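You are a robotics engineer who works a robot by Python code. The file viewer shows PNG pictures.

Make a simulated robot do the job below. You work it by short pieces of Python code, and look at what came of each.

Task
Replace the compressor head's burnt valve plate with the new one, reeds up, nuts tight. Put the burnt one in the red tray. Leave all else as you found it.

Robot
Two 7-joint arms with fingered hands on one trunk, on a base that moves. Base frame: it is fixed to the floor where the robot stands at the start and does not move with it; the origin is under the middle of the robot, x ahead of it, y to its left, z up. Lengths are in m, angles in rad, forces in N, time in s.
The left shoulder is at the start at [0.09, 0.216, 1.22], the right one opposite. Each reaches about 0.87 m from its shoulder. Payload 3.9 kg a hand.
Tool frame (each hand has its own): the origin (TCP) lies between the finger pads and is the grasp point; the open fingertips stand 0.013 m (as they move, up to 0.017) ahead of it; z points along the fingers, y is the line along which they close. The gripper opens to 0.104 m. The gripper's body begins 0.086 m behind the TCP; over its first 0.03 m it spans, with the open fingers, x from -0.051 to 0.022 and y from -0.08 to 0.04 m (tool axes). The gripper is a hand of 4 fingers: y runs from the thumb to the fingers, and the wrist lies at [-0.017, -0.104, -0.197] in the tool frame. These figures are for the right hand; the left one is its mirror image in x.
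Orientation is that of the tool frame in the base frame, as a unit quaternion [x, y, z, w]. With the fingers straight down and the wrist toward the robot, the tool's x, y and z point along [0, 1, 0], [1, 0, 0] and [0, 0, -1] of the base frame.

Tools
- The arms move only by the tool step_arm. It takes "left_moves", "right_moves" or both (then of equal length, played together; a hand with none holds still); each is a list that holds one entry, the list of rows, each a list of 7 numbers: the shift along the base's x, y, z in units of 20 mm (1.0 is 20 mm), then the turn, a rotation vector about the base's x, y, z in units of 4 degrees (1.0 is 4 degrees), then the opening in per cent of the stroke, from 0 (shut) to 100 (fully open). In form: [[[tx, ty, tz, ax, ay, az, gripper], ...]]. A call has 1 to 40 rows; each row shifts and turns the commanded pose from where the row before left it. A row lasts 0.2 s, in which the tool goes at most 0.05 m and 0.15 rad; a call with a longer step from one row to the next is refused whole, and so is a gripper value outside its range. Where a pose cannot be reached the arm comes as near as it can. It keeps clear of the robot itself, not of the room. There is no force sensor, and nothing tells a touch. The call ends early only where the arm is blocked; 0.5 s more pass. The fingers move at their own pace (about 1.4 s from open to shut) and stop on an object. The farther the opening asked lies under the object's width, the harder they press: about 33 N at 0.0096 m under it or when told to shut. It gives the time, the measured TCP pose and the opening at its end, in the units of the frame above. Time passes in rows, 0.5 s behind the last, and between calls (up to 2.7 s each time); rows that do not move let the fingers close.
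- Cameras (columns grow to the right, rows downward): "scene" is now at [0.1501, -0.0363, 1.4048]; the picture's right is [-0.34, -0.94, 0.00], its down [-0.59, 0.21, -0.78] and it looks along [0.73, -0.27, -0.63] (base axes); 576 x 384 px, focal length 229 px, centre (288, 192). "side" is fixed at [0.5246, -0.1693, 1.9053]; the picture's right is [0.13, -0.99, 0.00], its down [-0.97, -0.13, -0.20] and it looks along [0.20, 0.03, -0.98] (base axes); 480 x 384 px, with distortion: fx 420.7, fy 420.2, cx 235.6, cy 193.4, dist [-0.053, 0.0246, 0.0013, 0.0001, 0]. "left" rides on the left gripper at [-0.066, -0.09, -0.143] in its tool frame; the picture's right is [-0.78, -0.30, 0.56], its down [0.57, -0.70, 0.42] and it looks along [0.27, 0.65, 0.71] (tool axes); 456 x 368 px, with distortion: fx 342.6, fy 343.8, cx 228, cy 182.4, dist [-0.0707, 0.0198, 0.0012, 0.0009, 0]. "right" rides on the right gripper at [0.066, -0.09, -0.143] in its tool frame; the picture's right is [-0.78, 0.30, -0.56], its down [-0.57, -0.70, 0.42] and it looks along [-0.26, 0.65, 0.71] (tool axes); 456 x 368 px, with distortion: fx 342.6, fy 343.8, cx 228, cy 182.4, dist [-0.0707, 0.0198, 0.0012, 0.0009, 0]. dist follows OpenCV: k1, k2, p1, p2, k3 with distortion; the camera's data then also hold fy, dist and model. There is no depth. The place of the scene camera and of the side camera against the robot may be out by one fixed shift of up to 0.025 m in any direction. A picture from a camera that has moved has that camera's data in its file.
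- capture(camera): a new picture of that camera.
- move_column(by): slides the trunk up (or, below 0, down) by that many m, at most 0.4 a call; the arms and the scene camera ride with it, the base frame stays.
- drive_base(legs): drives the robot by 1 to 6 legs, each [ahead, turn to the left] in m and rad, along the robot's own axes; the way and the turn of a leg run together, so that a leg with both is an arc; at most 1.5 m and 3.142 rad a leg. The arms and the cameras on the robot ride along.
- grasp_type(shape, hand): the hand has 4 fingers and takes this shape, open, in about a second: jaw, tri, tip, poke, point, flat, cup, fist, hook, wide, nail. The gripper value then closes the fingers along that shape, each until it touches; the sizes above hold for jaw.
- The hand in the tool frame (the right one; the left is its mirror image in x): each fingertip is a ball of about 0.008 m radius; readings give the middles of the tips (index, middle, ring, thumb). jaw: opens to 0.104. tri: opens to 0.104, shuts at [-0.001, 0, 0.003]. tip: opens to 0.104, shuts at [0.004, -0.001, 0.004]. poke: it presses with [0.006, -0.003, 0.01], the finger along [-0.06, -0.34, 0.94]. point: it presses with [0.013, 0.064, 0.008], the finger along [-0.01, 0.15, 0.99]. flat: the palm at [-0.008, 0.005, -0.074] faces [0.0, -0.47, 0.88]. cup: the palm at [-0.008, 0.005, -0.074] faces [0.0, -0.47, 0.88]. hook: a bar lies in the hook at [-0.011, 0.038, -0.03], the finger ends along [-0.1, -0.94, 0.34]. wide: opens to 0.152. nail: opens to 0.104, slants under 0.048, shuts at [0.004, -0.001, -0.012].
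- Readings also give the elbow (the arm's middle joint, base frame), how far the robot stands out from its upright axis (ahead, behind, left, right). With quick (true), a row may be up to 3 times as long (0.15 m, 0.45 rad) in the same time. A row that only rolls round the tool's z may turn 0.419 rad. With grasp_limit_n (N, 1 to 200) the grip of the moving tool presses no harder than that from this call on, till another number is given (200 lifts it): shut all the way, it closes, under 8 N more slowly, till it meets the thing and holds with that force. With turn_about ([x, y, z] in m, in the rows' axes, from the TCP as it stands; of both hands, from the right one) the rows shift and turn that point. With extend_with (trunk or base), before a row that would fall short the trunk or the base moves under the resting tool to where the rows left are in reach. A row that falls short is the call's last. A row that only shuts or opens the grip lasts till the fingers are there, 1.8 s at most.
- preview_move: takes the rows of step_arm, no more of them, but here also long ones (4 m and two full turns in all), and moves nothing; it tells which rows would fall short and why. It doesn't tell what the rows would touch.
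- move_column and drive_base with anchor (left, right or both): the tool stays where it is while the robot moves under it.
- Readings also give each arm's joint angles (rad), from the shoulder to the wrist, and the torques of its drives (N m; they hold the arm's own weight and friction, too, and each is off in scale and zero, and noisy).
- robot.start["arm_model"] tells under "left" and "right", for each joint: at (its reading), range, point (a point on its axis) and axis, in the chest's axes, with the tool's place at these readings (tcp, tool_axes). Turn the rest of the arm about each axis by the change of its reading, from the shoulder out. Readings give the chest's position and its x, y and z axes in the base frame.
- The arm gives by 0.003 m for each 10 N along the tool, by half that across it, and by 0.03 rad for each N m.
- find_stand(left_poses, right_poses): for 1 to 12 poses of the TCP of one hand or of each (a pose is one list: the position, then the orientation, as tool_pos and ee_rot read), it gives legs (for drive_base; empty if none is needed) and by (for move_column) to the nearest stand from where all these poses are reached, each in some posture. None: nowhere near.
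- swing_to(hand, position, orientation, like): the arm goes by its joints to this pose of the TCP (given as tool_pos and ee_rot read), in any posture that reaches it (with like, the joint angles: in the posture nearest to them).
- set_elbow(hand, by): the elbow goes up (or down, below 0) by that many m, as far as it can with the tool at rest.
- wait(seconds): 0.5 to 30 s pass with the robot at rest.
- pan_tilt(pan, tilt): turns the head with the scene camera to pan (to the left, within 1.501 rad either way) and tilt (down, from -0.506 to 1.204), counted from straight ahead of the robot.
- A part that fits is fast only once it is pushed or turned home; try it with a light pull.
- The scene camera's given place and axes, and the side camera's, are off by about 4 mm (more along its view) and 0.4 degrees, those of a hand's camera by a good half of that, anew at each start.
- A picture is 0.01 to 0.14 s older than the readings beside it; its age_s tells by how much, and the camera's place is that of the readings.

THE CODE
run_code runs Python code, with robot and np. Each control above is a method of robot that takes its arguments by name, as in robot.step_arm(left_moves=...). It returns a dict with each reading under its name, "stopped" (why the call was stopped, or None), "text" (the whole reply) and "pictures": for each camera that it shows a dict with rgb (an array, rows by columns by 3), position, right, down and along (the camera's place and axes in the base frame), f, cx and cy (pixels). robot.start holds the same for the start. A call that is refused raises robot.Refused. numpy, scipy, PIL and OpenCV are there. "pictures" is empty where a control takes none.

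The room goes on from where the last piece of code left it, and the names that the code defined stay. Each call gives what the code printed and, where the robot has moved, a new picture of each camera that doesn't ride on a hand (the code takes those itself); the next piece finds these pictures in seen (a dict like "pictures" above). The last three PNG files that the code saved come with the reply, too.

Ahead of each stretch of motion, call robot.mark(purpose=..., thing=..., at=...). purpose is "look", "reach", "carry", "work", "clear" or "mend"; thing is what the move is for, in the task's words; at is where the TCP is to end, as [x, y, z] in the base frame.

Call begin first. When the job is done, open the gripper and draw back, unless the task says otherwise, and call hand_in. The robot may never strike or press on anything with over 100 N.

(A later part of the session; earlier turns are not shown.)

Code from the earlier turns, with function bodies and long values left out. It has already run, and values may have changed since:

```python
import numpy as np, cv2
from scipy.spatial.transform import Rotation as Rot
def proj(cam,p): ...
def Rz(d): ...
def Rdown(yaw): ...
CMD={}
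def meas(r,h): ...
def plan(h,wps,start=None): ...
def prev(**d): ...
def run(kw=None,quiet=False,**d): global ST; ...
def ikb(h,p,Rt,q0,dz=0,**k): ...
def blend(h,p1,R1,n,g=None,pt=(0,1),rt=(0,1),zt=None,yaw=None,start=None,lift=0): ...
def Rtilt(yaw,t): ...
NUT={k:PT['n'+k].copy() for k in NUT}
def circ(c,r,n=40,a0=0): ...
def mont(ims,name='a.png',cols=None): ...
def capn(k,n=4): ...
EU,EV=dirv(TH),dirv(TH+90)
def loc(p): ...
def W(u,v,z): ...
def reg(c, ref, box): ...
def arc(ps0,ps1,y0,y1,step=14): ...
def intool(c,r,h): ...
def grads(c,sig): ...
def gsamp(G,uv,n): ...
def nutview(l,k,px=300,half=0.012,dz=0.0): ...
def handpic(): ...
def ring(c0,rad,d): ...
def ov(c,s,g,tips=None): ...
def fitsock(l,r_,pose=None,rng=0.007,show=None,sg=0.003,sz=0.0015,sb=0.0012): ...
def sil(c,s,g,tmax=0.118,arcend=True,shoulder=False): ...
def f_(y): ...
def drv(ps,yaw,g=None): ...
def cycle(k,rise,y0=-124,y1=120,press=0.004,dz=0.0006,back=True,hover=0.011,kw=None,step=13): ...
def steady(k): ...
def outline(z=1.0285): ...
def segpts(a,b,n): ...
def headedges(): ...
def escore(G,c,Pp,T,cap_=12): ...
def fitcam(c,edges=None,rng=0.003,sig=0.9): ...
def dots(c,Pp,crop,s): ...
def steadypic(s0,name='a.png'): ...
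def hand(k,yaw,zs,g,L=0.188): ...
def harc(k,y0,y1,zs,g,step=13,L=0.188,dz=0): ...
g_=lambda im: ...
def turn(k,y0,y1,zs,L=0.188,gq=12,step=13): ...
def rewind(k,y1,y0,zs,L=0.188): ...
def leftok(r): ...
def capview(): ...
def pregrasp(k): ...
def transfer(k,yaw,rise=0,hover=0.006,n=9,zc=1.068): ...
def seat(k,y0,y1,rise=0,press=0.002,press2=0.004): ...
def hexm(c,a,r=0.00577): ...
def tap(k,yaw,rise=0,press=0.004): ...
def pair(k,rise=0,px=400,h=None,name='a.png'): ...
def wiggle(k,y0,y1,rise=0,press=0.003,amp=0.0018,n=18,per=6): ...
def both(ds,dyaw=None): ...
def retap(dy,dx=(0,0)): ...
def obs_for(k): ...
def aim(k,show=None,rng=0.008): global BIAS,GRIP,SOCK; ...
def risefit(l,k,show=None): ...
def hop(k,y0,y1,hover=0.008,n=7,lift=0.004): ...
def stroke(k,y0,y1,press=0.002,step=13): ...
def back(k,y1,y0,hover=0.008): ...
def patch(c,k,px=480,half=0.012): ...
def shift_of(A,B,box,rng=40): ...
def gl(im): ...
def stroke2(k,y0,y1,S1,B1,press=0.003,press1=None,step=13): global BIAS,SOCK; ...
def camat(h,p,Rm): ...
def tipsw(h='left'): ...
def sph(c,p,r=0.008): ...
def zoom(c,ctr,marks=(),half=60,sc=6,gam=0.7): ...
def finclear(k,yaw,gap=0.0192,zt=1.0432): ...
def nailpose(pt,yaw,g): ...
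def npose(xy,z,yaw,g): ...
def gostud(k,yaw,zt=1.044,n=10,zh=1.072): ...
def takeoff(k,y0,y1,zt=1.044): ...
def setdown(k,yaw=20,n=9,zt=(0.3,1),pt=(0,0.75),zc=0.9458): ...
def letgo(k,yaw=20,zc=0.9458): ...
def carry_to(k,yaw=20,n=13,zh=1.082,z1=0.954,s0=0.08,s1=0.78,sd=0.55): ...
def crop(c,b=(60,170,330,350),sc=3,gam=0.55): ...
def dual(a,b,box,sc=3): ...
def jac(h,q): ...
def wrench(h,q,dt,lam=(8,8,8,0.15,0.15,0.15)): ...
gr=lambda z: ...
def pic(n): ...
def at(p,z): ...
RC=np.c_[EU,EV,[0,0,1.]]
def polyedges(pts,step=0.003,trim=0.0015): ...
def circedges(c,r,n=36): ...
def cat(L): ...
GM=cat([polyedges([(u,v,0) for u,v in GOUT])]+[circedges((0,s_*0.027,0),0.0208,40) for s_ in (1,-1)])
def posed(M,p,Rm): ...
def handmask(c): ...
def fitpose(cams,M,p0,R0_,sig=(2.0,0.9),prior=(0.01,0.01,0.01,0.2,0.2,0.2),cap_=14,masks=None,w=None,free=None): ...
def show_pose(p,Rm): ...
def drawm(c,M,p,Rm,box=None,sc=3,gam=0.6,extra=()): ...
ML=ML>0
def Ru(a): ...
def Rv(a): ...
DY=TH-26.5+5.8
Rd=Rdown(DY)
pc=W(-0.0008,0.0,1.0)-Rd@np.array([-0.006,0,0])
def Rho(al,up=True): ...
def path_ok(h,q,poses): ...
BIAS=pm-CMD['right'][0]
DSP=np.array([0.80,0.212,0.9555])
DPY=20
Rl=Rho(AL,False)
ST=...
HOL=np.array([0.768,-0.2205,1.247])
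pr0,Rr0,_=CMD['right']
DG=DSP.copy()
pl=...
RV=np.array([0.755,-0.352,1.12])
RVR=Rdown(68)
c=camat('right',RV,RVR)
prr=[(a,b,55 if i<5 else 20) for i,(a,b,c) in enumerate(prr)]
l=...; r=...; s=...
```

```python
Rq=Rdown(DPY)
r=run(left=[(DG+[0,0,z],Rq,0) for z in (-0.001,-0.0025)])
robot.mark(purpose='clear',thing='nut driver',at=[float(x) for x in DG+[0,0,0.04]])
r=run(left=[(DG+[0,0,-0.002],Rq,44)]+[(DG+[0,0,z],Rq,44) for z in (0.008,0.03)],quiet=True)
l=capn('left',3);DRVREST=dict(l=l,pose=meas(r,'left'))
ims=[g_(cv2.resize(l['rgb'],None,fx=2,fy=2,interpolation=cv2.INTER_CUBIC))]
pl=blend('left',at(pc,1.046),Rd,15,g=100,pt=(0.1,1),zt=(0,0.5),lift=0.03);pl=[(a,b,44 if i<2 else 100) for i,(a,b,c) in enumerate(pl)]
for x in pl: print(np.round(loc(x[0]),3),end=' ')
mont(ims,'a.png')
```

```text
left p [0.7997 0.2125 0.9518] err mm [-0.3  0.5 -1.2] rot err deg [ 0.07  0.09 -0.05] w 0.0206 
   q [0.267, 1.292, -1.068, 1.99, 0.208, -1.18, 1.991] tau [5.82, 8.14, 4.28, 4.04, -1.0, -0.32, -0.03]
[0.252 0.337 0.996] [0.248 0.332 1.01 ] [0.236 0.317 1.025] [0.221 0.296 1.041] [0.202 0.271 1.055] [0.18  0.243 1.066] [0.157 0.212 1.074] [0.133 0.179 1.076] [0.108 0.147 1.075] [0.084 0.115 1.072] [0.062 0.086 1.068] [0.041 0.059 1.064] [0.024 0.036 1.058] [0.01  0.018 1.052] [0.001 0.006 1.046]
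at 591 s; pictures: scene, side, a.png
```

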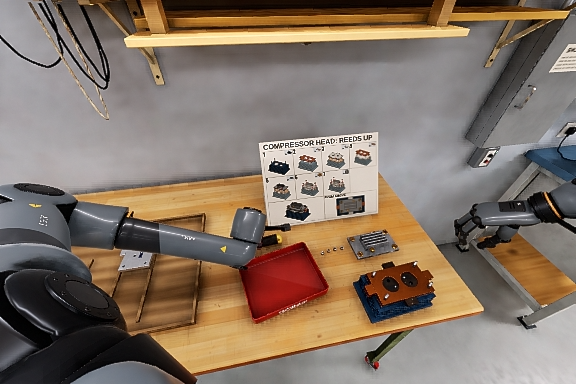

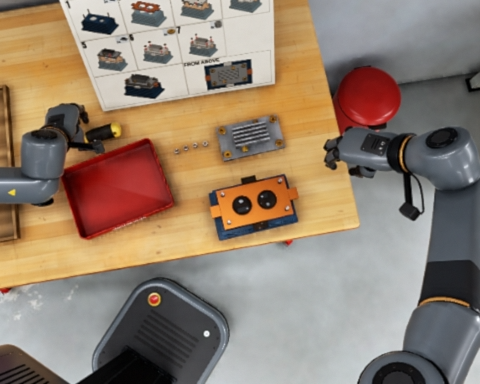

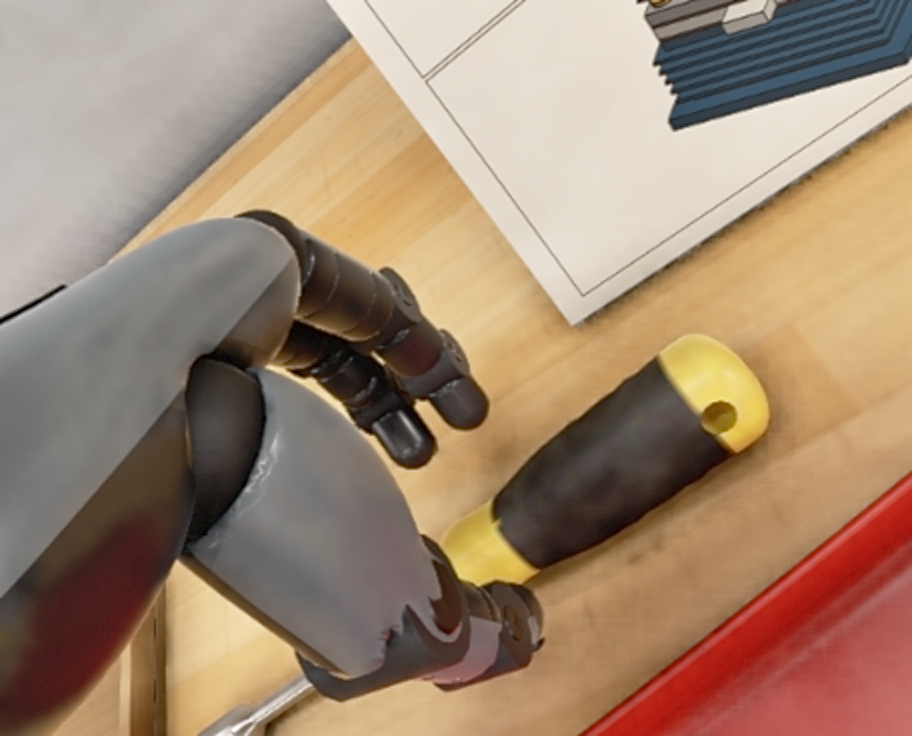

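```python
import inspect
cs=capn('scene');cd=capn('side');cr=capn('right');cl=capn('left')
mont([cv2.resize(cs['rgb'],None,fx=2,fy=2,interpolation=cv2.INTER_CUBIC)],'a.png')
mont([cv2.resize(cd['rgb'],None,fx=2.5,fy=2.5,interpolation=cv2.INTER_CUBIC)],'b.png')
mont([cv2.resize(g_(cr['rgb']),None,fx=2,fy=2,interpolation=cv2.INTER_CUBIC),cv2.resize(g_(cl['rgb']),None,fx=2,fy=2,interpolation=cv2.INTER_CUBIC)],'c.png')
print(pc,DY,len(pl))
for x in pl: print(np.round(x[0],4),x[2])
```

```text
[ 0.684  -0.1869  1.    ] 0.14309458598494995 15
[0.8    0.212  0.9965] 44
[0.7982 0.2058 1.0102] 44
[0.7929 0.1876 1.0254] 100
[0.7857 0.1628 1.0407] 100
[0.7769 0.1326 1.0547] 100
[0.7669 0.0983 1.0662] 100
[0.7561 0.0611 1.0739] 100
[0.7449 0.0224 1.0758] 100
[ 0.7335 -0.0167  1.0745] 100
[ 0.7224 -0.0548  1.072 ] 100
[ 0.712  -0.0907  1.0683] 100
[ 0.7025 -0.1231  1.0636] 100
[ 0.6945 -0.1508  1.0582] 100
[ 0.6882 -0.1725  1.0522] 100
[ 0.684  -0.1869  1.046 ] 100
at 591 s; pictures: a.png, b.png, c.png
```

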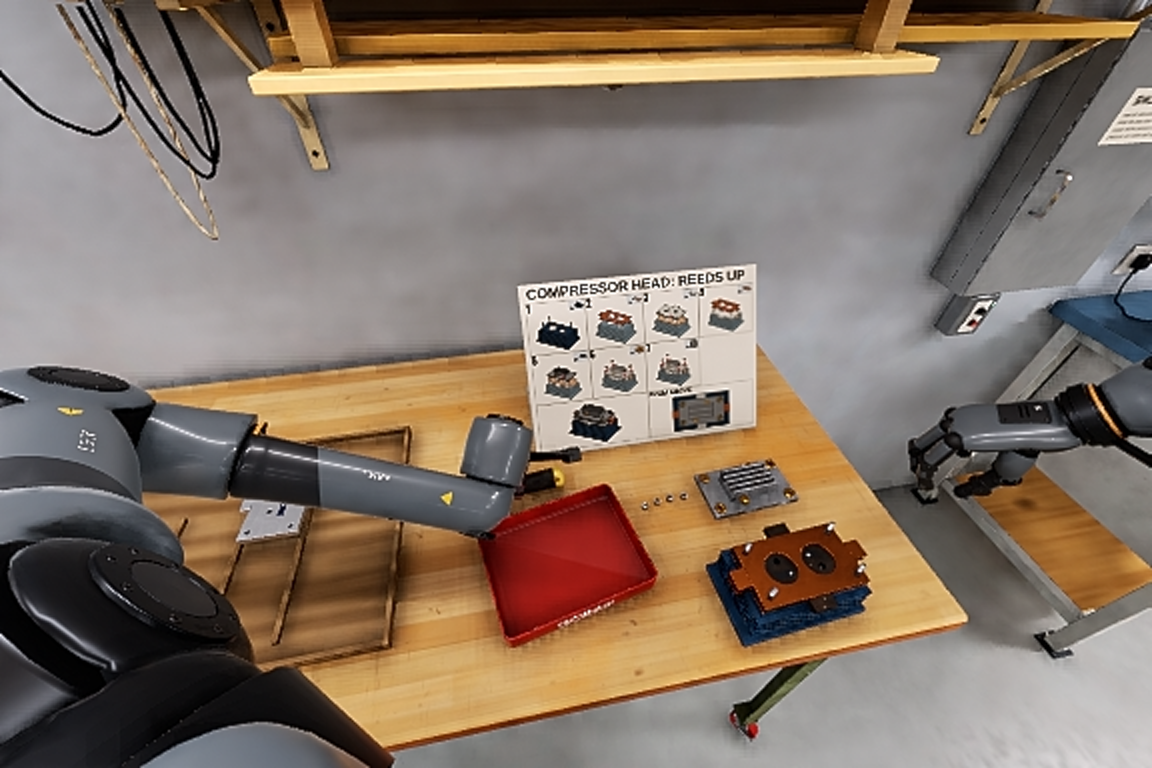

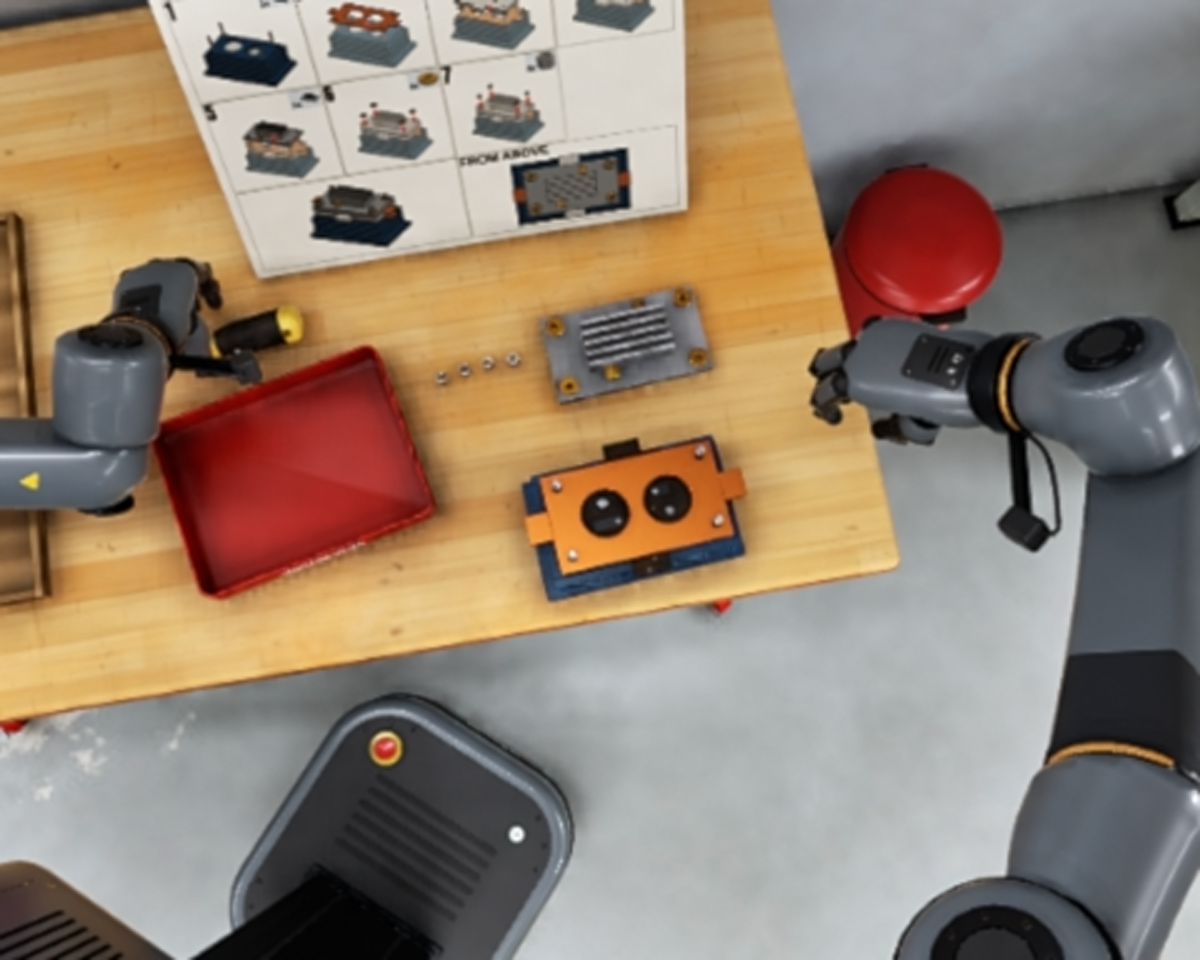

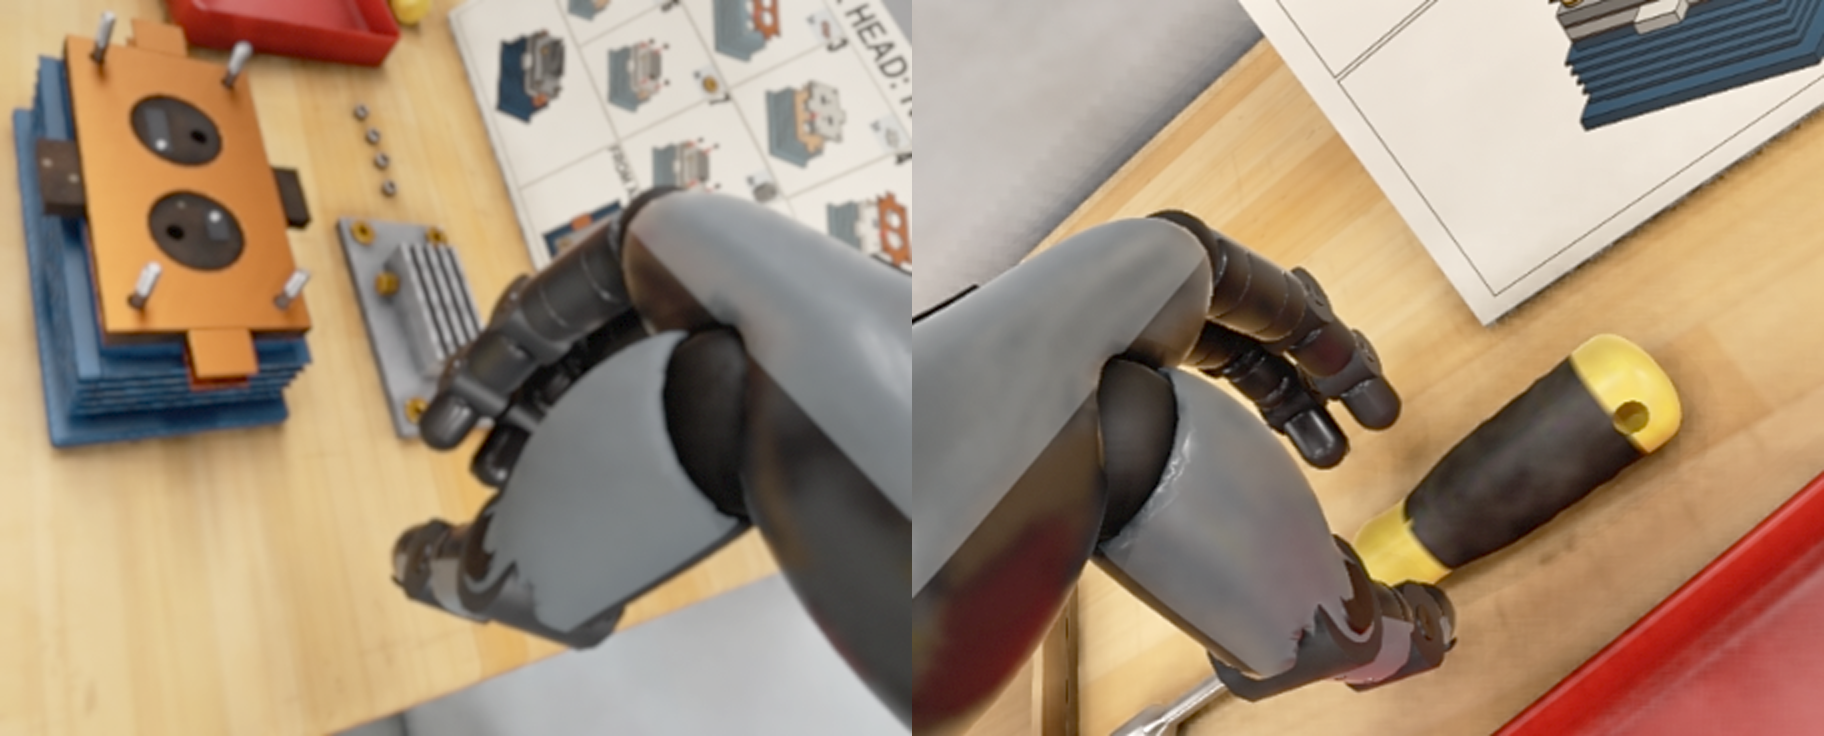

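```python
robot.mark(purpose='reach',thing='burnt valve plate',at=list(map(float,at(pc,1.0165))))
r=run(dict(grasp_limit_n=200),left=pl)
r=robot.grasp_type(shape='tip',hand='left');ST=r;CMD['left'][2]=100
print(r['left_fingertips'],r['left_width'])
print([np.round(loc(t)*1e3,1) for t in tipsw()])
cl=capn('left');cr=capn('right');cs=capn('scene')
T=tipsw()
def tipdrop(T,z): return [circ(at(t,z),0.008) for t in (T[0],T[3])]
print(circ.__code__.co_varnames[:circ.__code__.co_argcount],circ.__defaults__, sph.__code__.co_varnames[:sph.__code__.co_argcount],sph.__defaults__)
mont([cv2.resize(g_(cr['rgb']),None,fx=2,fy=2,interpolation=cv2.INTER_CUBIC),cv2.resize(g_(cl['rgb']),None,fx=2,fy=2,interpolation=cv2.INTER_CUBIC)],'c.png')
```

```text
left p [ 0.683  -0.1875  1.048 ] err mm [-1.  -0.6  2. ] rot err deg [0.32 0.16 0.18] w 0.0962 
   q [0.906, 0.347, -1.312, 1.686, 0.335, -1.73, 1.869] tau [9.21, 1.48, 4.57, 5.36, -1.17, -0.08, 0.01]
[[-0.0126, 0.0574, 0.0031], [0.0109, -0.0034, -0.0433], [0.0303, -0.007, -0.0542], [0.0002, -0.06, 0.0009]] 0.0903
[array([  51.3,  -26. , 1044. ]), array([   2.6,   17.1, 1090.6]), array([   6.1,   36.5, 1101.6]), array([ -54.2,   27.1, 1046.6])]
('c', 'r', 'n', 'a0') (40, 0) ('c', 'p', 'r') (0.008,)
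at 597 s; pictures: scene, side, c.png
```

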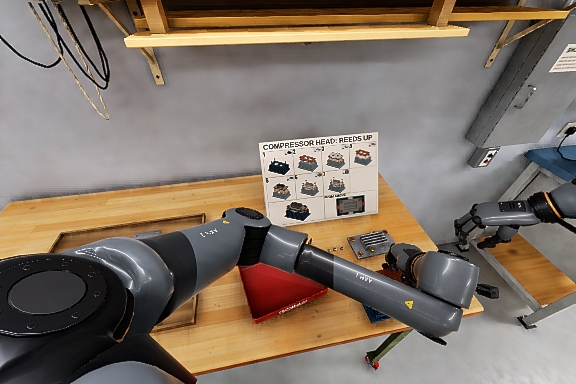

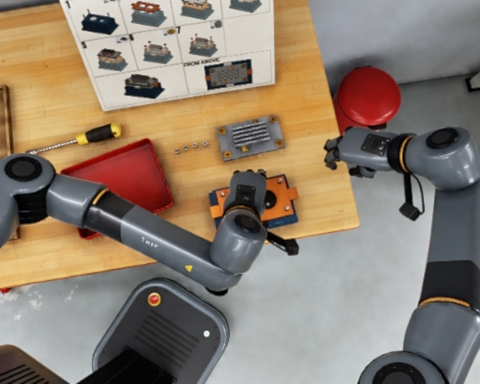

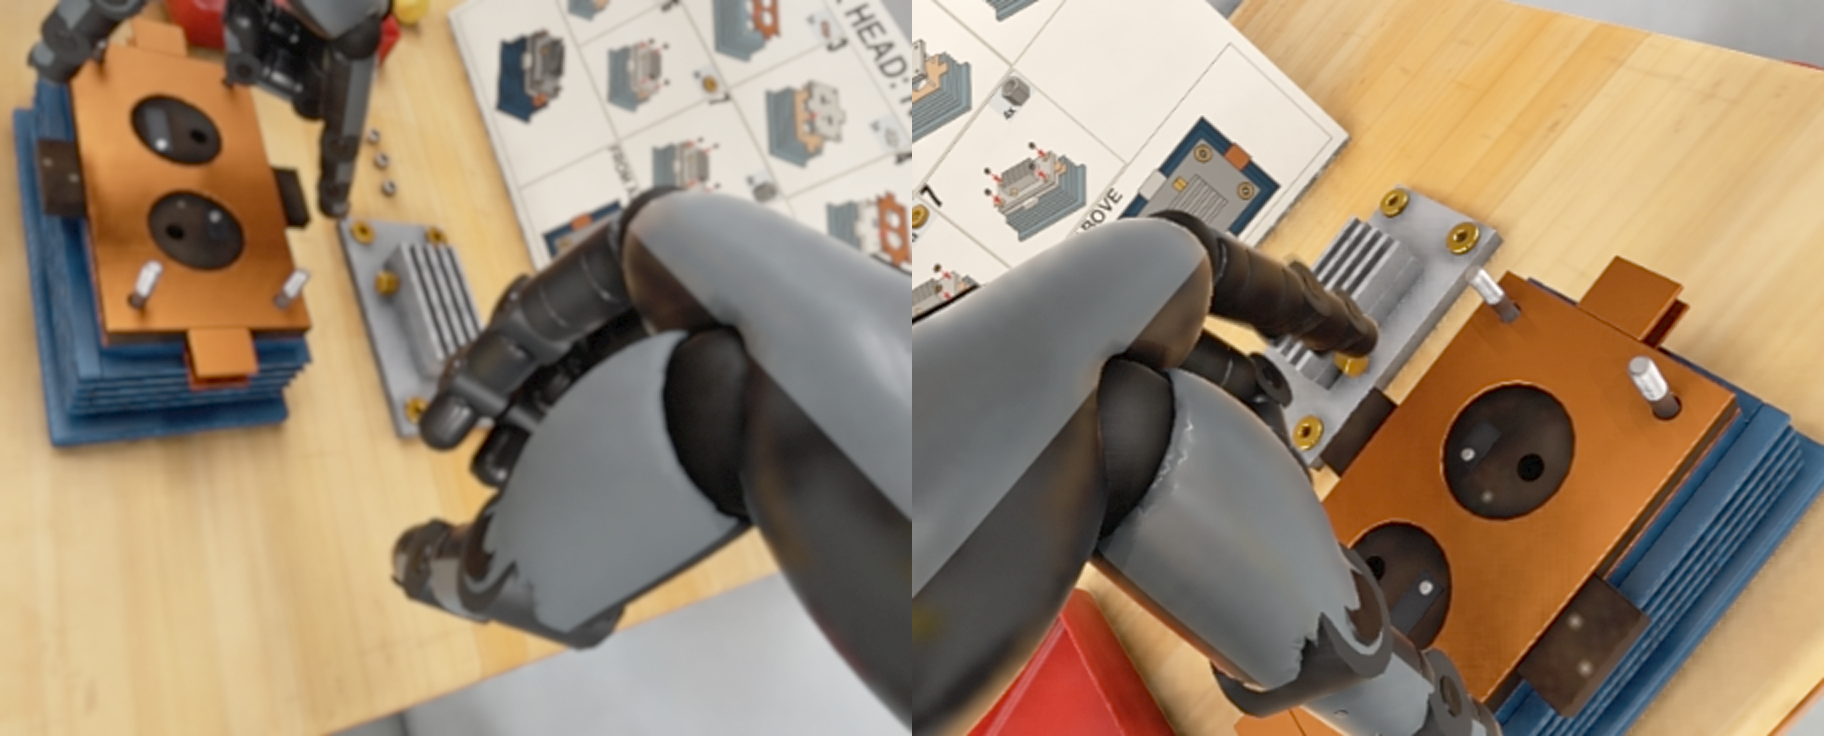

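```python
cl=capn('left',6)
p,Rm,s=fitpose([cl],GM,W(-0.001,0,1.0185),RC,masks=[ML],free=[0,1,5])
print(show_pose(p,Rm),s)
p6,Rm6,s=fitpose([cl],GM,p,Rm,masks=[ML])
print(show_pose(p6,Rm6),s)
for t in tipsw()[[0,3]]: print(np.round(Rm.T@(t-p)*1e3,1),np.round(Rm6.T@(t-p6)*1e3,1))
T=tipsw()
im=drawm(cl,GM,p6,Rm6,box=(160,100,456,368),sc=4,extra=[circ(at(T[0],1.0135),0.008),circ(at(T[3],1.0135),0.008),sph(cl,T[0]),sph(cl,T[3])])
mont([im],'a.png')
cr=capn('right',6)
pr,Rr,s=fitpose([cr],GM,W(-0.001,0,1.0185),RC);print(show_pose(pr,Rr),s)
mont([drawm(cr,GM,pr,Rr,box=(0,0,220,230),sc=4,extra=[sph(cr,T[0]),sph(cr,T[3])])],'b.png')
PL0=(p6,Rm6);PR0=(pr,Rr)
```

```text
(array([  -0.8,    0.2, 1018.5]), array([ 0.  ,  0.  , -0.09])) 16.62958149817178
(array([  -1.5,    0.1, 1018.4]), array([0.95, 0.54, 0.07])) 16.652712415093255
[ 52.1 -26.2  25.5] [ 52.4 -25.8  26.5]
[-53.4  26.8  28.1] [-53.   27.5  27.2]
(array([  -0.7,    0.7, 1017.3]), array([ 0.66, -1.48,  0.23])) 15.126478090179488
at 601 s; pictures: a.png, b.png
```

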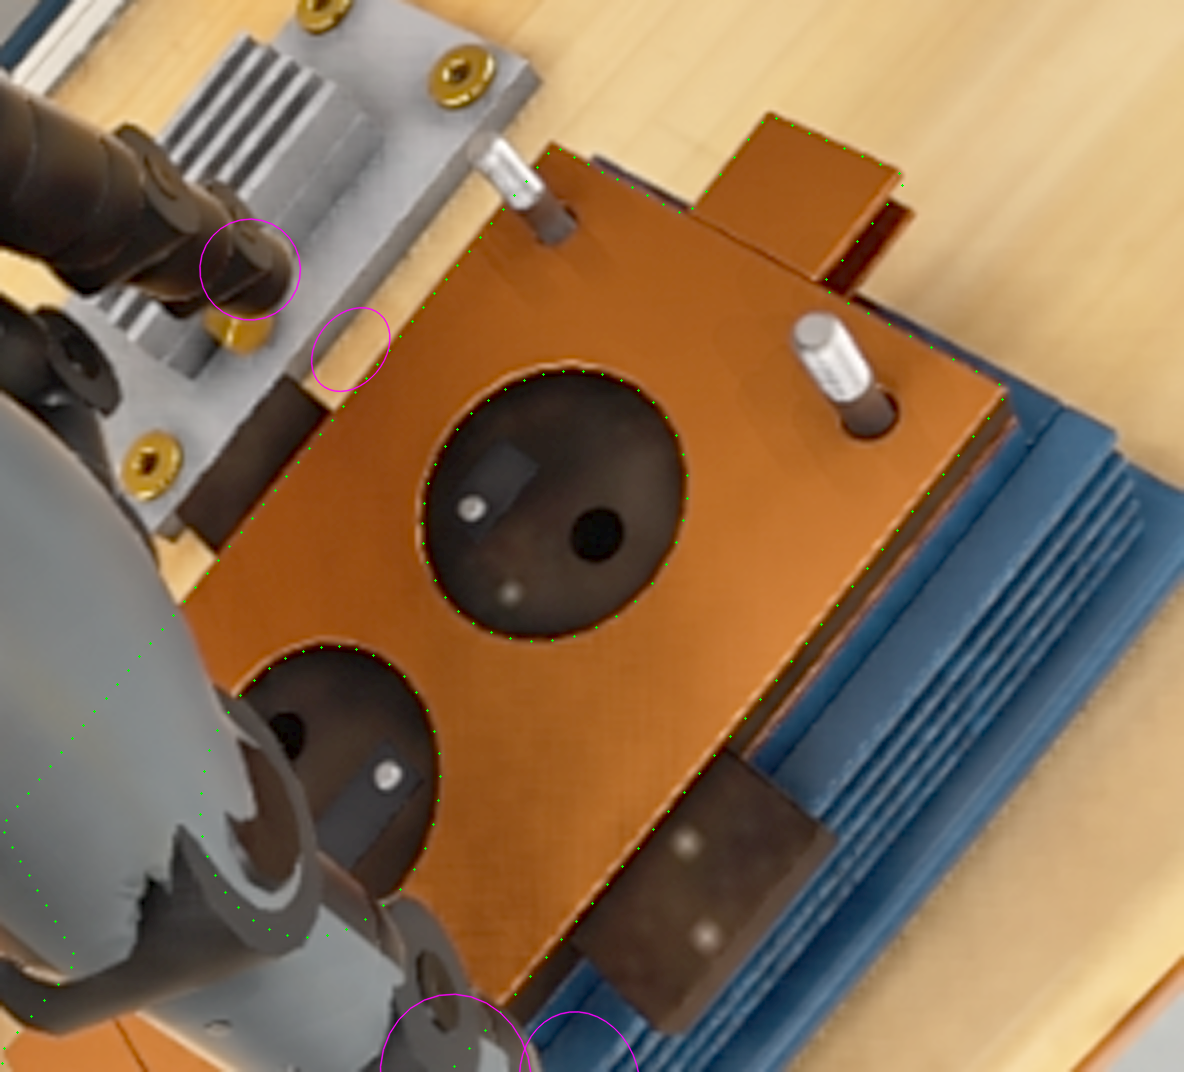

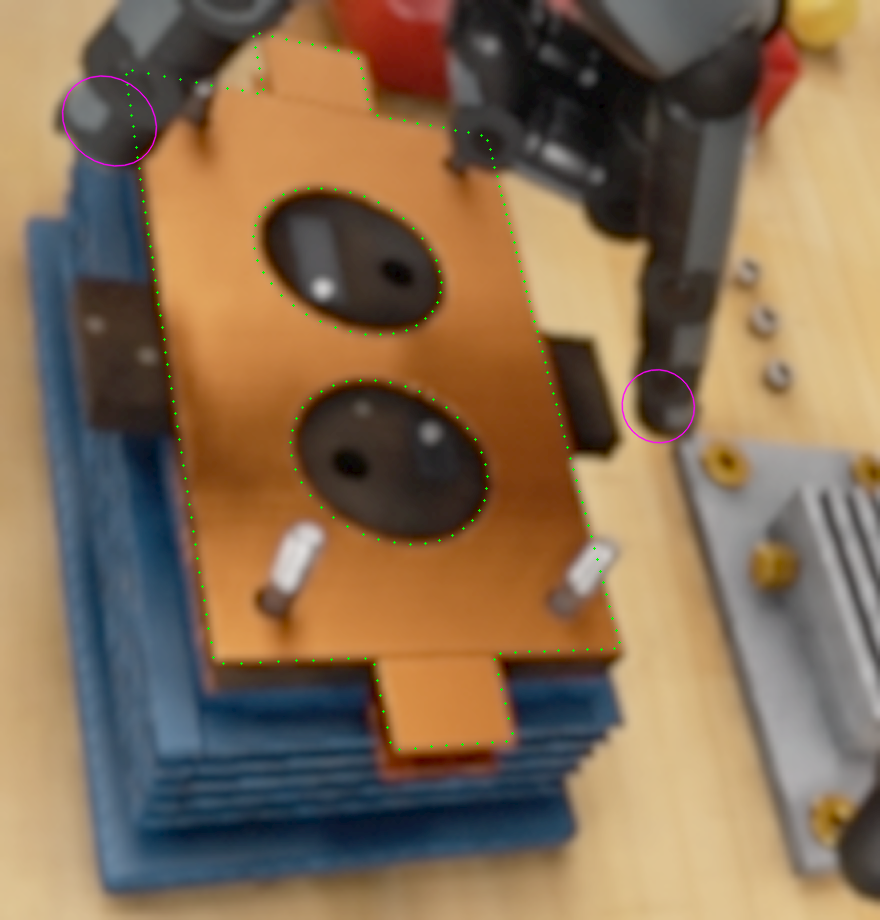

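```python
Rd2=Rtilt(DY,1.0)
pg=at(pc,1.0158)+0.0007*EU-0.0002*EV
r=run(left=plan('left',[dict(p=at(pg,1.028),R=Rd2,n=2),dict(p=pg,n=3)]))
T=tipsw()
print([np.round(loc(t)*1e3,1) for t in T[[0,3]]],r['left_fingertips'])
cl=capn('left');cr=capn('right')
mont([drawm(cl,GM,*PL0,box=(160,100,456,368),sc=3,extra=[sph(cl,T[0]),sph(cl,T[3])]),drawm(cr,GM,*PR0,box=(0,0,220,230),sc=4,extra=[sph(cr,T[0]),sph(cr,T[3])])],'a.png')
```

```text
left p [ 0.6848 -0.1867  1.0169] err mm [0.1 0.1 1.1] rot err deg [-0.08  0.27 -0.14] w 0.0964 
   q [0.876, 0.332, -1.358, 1.621, 0.284, -1.66, 1.892] tau [9.55, 0.92, 4.1, 5.53, -1.06, -0.09, -0.05]
[array([  52.6,  -26.8, 1014.3]), array([ -53.9,   27. , 1015.2])] [[-0.0122, 0.0586, 0.0034], [0.0114, -0.0021, -0.0463], [0.0303, -0.007, -0.0542], [0.0002, -0.06, 0.0009]]
at 606 s; pictures: scene, side, a.png
```

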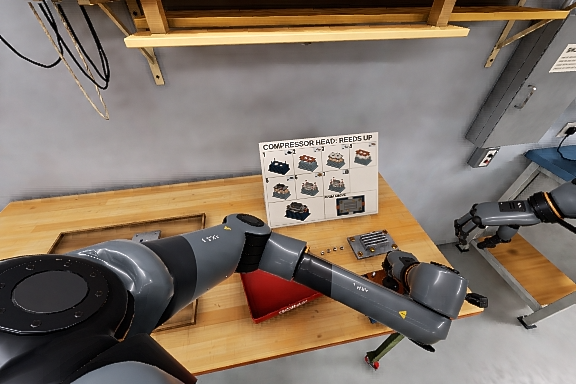

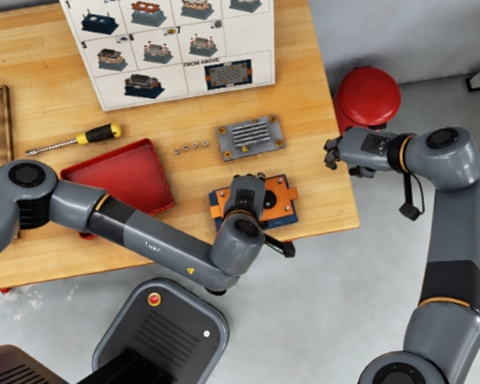

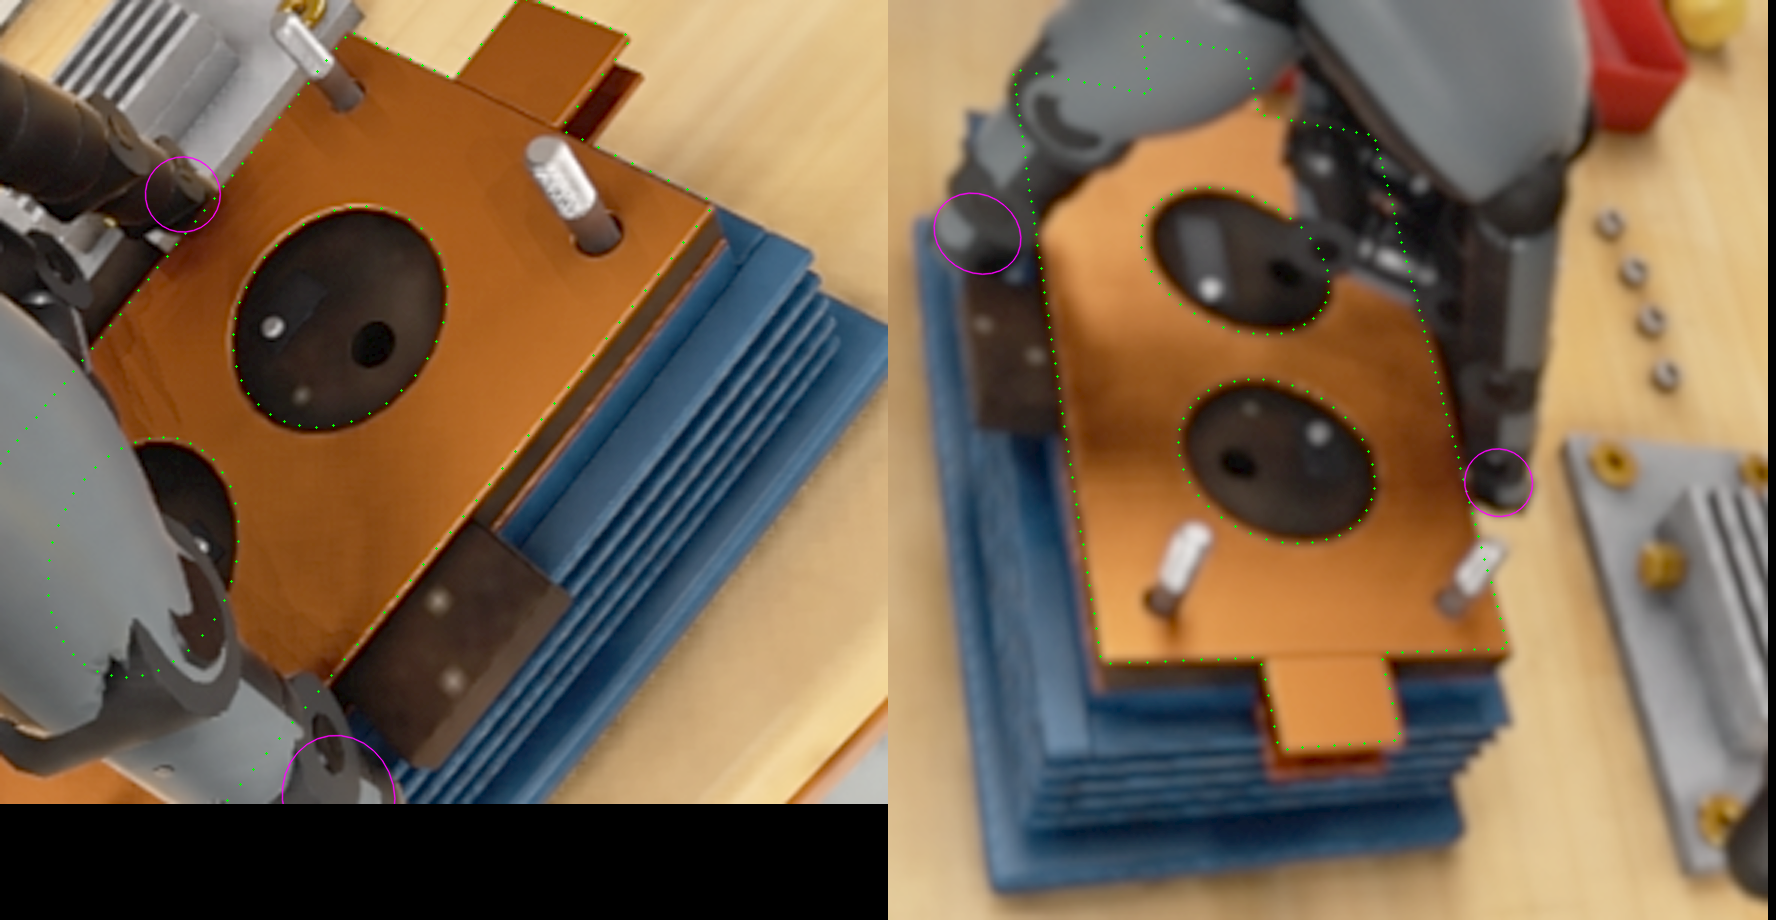

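```python
pg2=pg+[0,0,-0.0008]
TAU0=np.array(ST['left_joint torques'])
r=run(left=[(pg2,Rd2,100),(pg2,Rd2,0),(pg2,Rd2,0),(pg2,Rd2,0)])
T=tipsw()
print([np.round(loc(t)*1e3,1) for t in T[[0,3]]],r['left_fingertips'])
print(wrench('left',r['left_joint angles'],np.array(r['left_joint torques'])-TAU0))
cl=capn('left');cr=capn('right');CL0=cl;CR0=cr
p6,Rm6,s=fitpose([cl],GM,*PL0,masks=[ML]);print(show_pose(p6,Rm6),s)
pr,Rr,s=fitpose([cr],GM,*PR0);print(show_pose(pr,Rr),s)
mont([drawm(cl,GM,p6,Rm6,box=(160,100,456,368),sc=3,extra=[sph(cl,T[0]),sph(cl,T[3])]),drawm(cr,GM,pr,Rr,box=(0,0,220,230),sc=4,extra=[sph(cr,T[0]),sph(cr,T[3])])],'a.png')
```

```text
left p [ 0.6845 -0.1867  1.0167] err mm [-0.2  0.1  1.7] rot err deg [-0.01  0.19  1.32] w 0.0882 
   q [0.873, 0.321, -1.354, 1.613, 0.283, -1.672, 1.908] tau [9.34, 1.16, 3.6, 4.61, -1.1, 0.15, -0.58]
[array([  42.2,  -20.9, 1011.7]), array([ -43.6,   19.9, 1013.1])] [[-0.0116, 0.0468, 0.0057], [0.0113, -0.0033, -0.0553], [0.0288, -0.0064, -0.062], [-0.0016, -0.0476, 0.0029]]
(array([ 1.53, -2.12, -2.39,  0.29, -0.13, -0.47]), array([0.53, 0.72, 0.61, 0.12, 0.11, 0.07]))
(array([  -1.1,   -0.9, 1019. ]), array([ 1.04,  0.61, -0.05])) 16.798457445954064
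(array([  -0.1,    2.6, 1015.5]), array([ 2.48, -1.3 ,  0.14])) 13.305621472889271
at 609 s; pictures: scene, side, a.png
```

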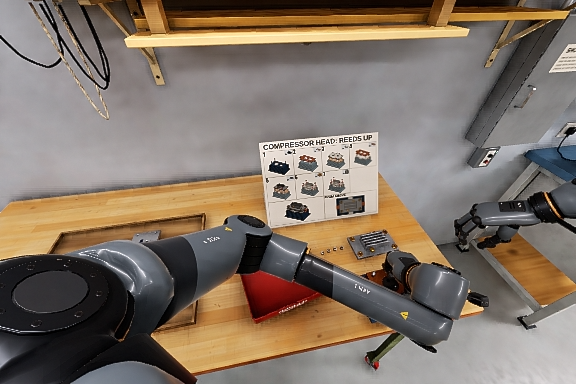

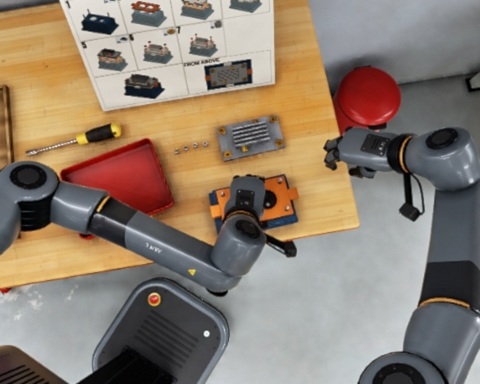

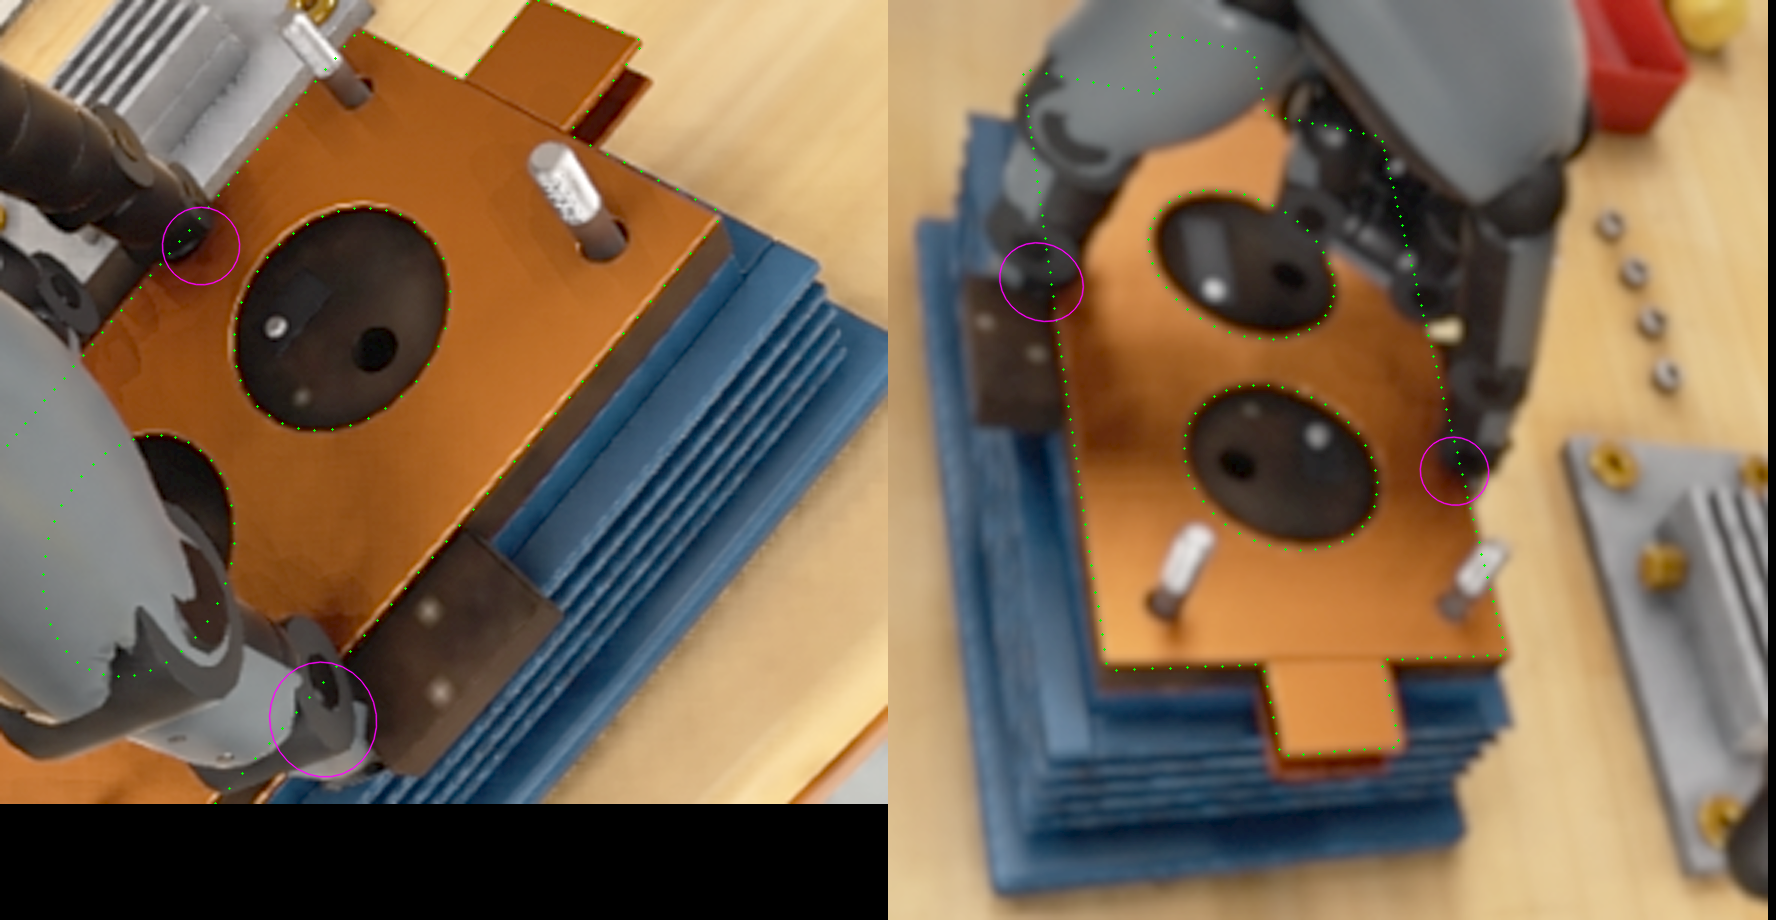

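```python
robot.mark(purpose='carry',thing='burnt valve plate',at=[0.6893,0.1217,0.955])
Rd3=Rz(1.6)@Rd2
c0=W(-0.0008,0,1.014)
pg3=c0+Rz(1.6)@(pg2-c0)
r=run(left=[(pg3+[0,0,0.001],Rd3,0),(pg3+[0,0,0.004],Rd3,0),(pg3+[0,0,0.008],Rd3,0)])
def chk(box=(160,100,456,368),rb=(0,0,220,230)):
    global PL,PR,cl,cr
    r=ST;T=tipsw()
    print([np.round(loc(t)*1e3,1) for t in T[[0,3]]],r['left_fingertips'])
    print(wrench('left',r['left_joint angles'],np.array(r['left_joint torques'])-TAU0))
    cl=capn('left');cr=capn('right')
    pm,Rm=meas(ST,'left')
    p6,Rm6,s=fitpose([cl],GM,pm+Rm@HOLD[0],Rm@HOLD[1],masks=[ML]);print('L',show_pose(p6,Rm6),s)
    PL=(p6,Rm6);print('in hand',np.round(Rm.T@(p6-pm)*1e3,1),np.round(np.degrees(Rot.from_matrix((Rm@HOLD[1]).T@Rm6).as_rotvec()),2))
    pr,Rr,s=fitpose([cr],GM,p6,Rm6);print('R',show_pose(pr,Rr),s);PR=(pr,Rr)
    mont([drawm(cl,GM,p6,Rm6,box=box,sc=3),drawm(cr,GM,pr,Rr,box=rb,sc=4)],'a.png')
pm0=np.array([0.6845,-0.1867,1.0167]);Rm0=Rot.from_rotvec(np.radians([-0.01,0.19,1.32])).as_matrix()@Rd2
HOLD=(Rm0.T@(p6-pm0),Rm0.T@Rm6)
chk()
```

```text
left p [ 0.6834 -0.1874  1.0198] err mm [-1.2 -0.6 -3.2] rot err deg [0.13 0.35 1.01] w 0.0882 
   q [0.871, 0.314, -1.344, 1.616, 0.286, -1.702, 1.918] tau [12.42, 1.83, 5.87, 6.87, -2.13, -0.58, -0.5]
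[array([  41.5,  -20.2, 1014.6]), array([ -44.9,   20.2, 1016.8])] [[-0.0116, 0.0468, 0.0057], [0.0109, -0.0018, -0.0569], [0.0297, -0.0053, -0.0639], [0.0, -0.0479, 0.0025]]
(array([ 1.37,  1.99,  7.7 ,  0.15,  0.01, -0.45]), array([0.53, 0.72, 0.6 , 0.12, 0.11, 0.07]))
L (array([  -1.5,   -0.3, 1023. ]), array([2.5 , 0.45, 0.69])) 16.638925237058043
in hand [-6.  -0.2 -3.2] [ 1.27 -0.29 -0.54]
R (array([   0.4,    0.9, 1023. ]), array([ 2.12, -0.79, -0.15])) 13.43216921819438
at 610 s; pictures: scene, side, a.png
```

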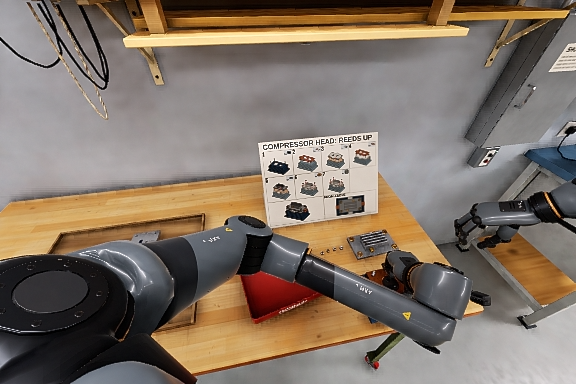

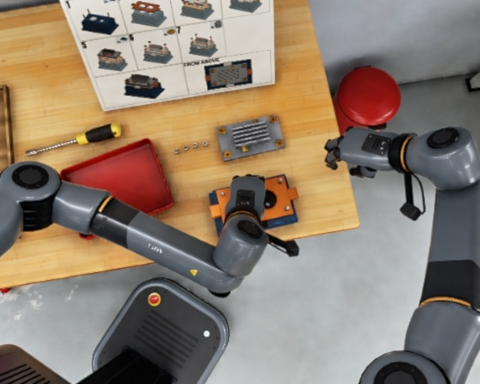

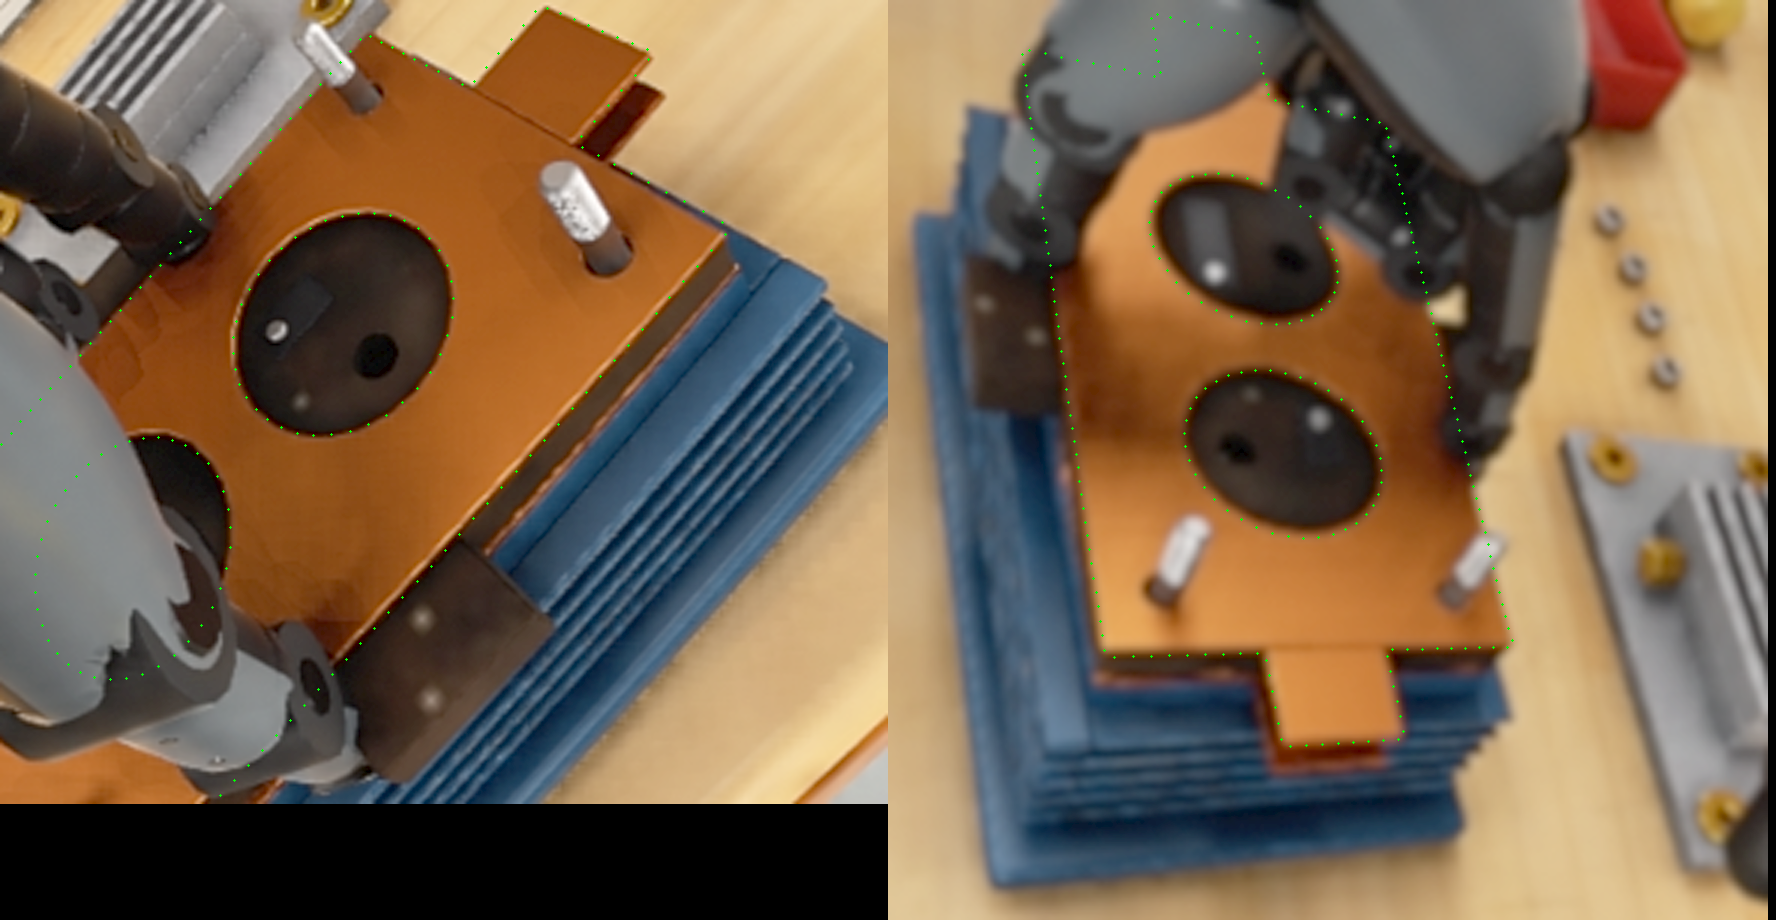

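```python
def lift_to(dz,yaw,du=0,dv=0,n=2,tu=0,tv=0):
    Rn=Ru(tu)@Rv(tv)@Rz(yaw)
    p=c0+Rn@(pg2-c0)+du*EU+dv*EV+[0,0,dz]
    return plan('left',[dict(p=p,R=Rn@Rd2,n=n)])
r=run(left=lift_to(0.012,4.0,du=0.0007,dv=0.0003))
chk()
```

```text
left p [ 0.683  -0.1868  1.0245] err mm [-1.9 -0.6 -2.5] rot err deg [-0.05  0.19  0.48] w 0.0881 
   q [0.873, 0.302, -1.332, 1.611, 0.286, -1.73, 1.937] tau [11.52, 2.06, 5.2, 5.84, -2.03, -1.24, -0.33]
[array([  42.2,  -18.2, 1019.5]), array([ -44.7,   20.9, 1020.5])] [[-0.0116, 0.0468, 0.0057], [0.0109, -0.0018, -0.0569], [0.0308, -0.0044, -0.0656], [0.0017, -0.0475, 0.0033]]
(array([ 1.74,  3.9 ,  6.71,  0.07, -0.18, -0.16]), array([0.53, 0.71, 0.6 , 0.12, 0.11, 0.07]))
L (array([  -1.7,    0.4, 1027.9]), array([ 1.85, -0.19, -1.11])) 16.61380606038738
in hand [-6.  -0.4 -3.4] [ 0.85 -0.9  -4.2 ]
R (array([  -0.5,   -1.1, 1030.1]), array([ 1.56,  0.42, -2.  ])) 13.496388564023887
at 611 s; pictures: scene, side, a.png
```

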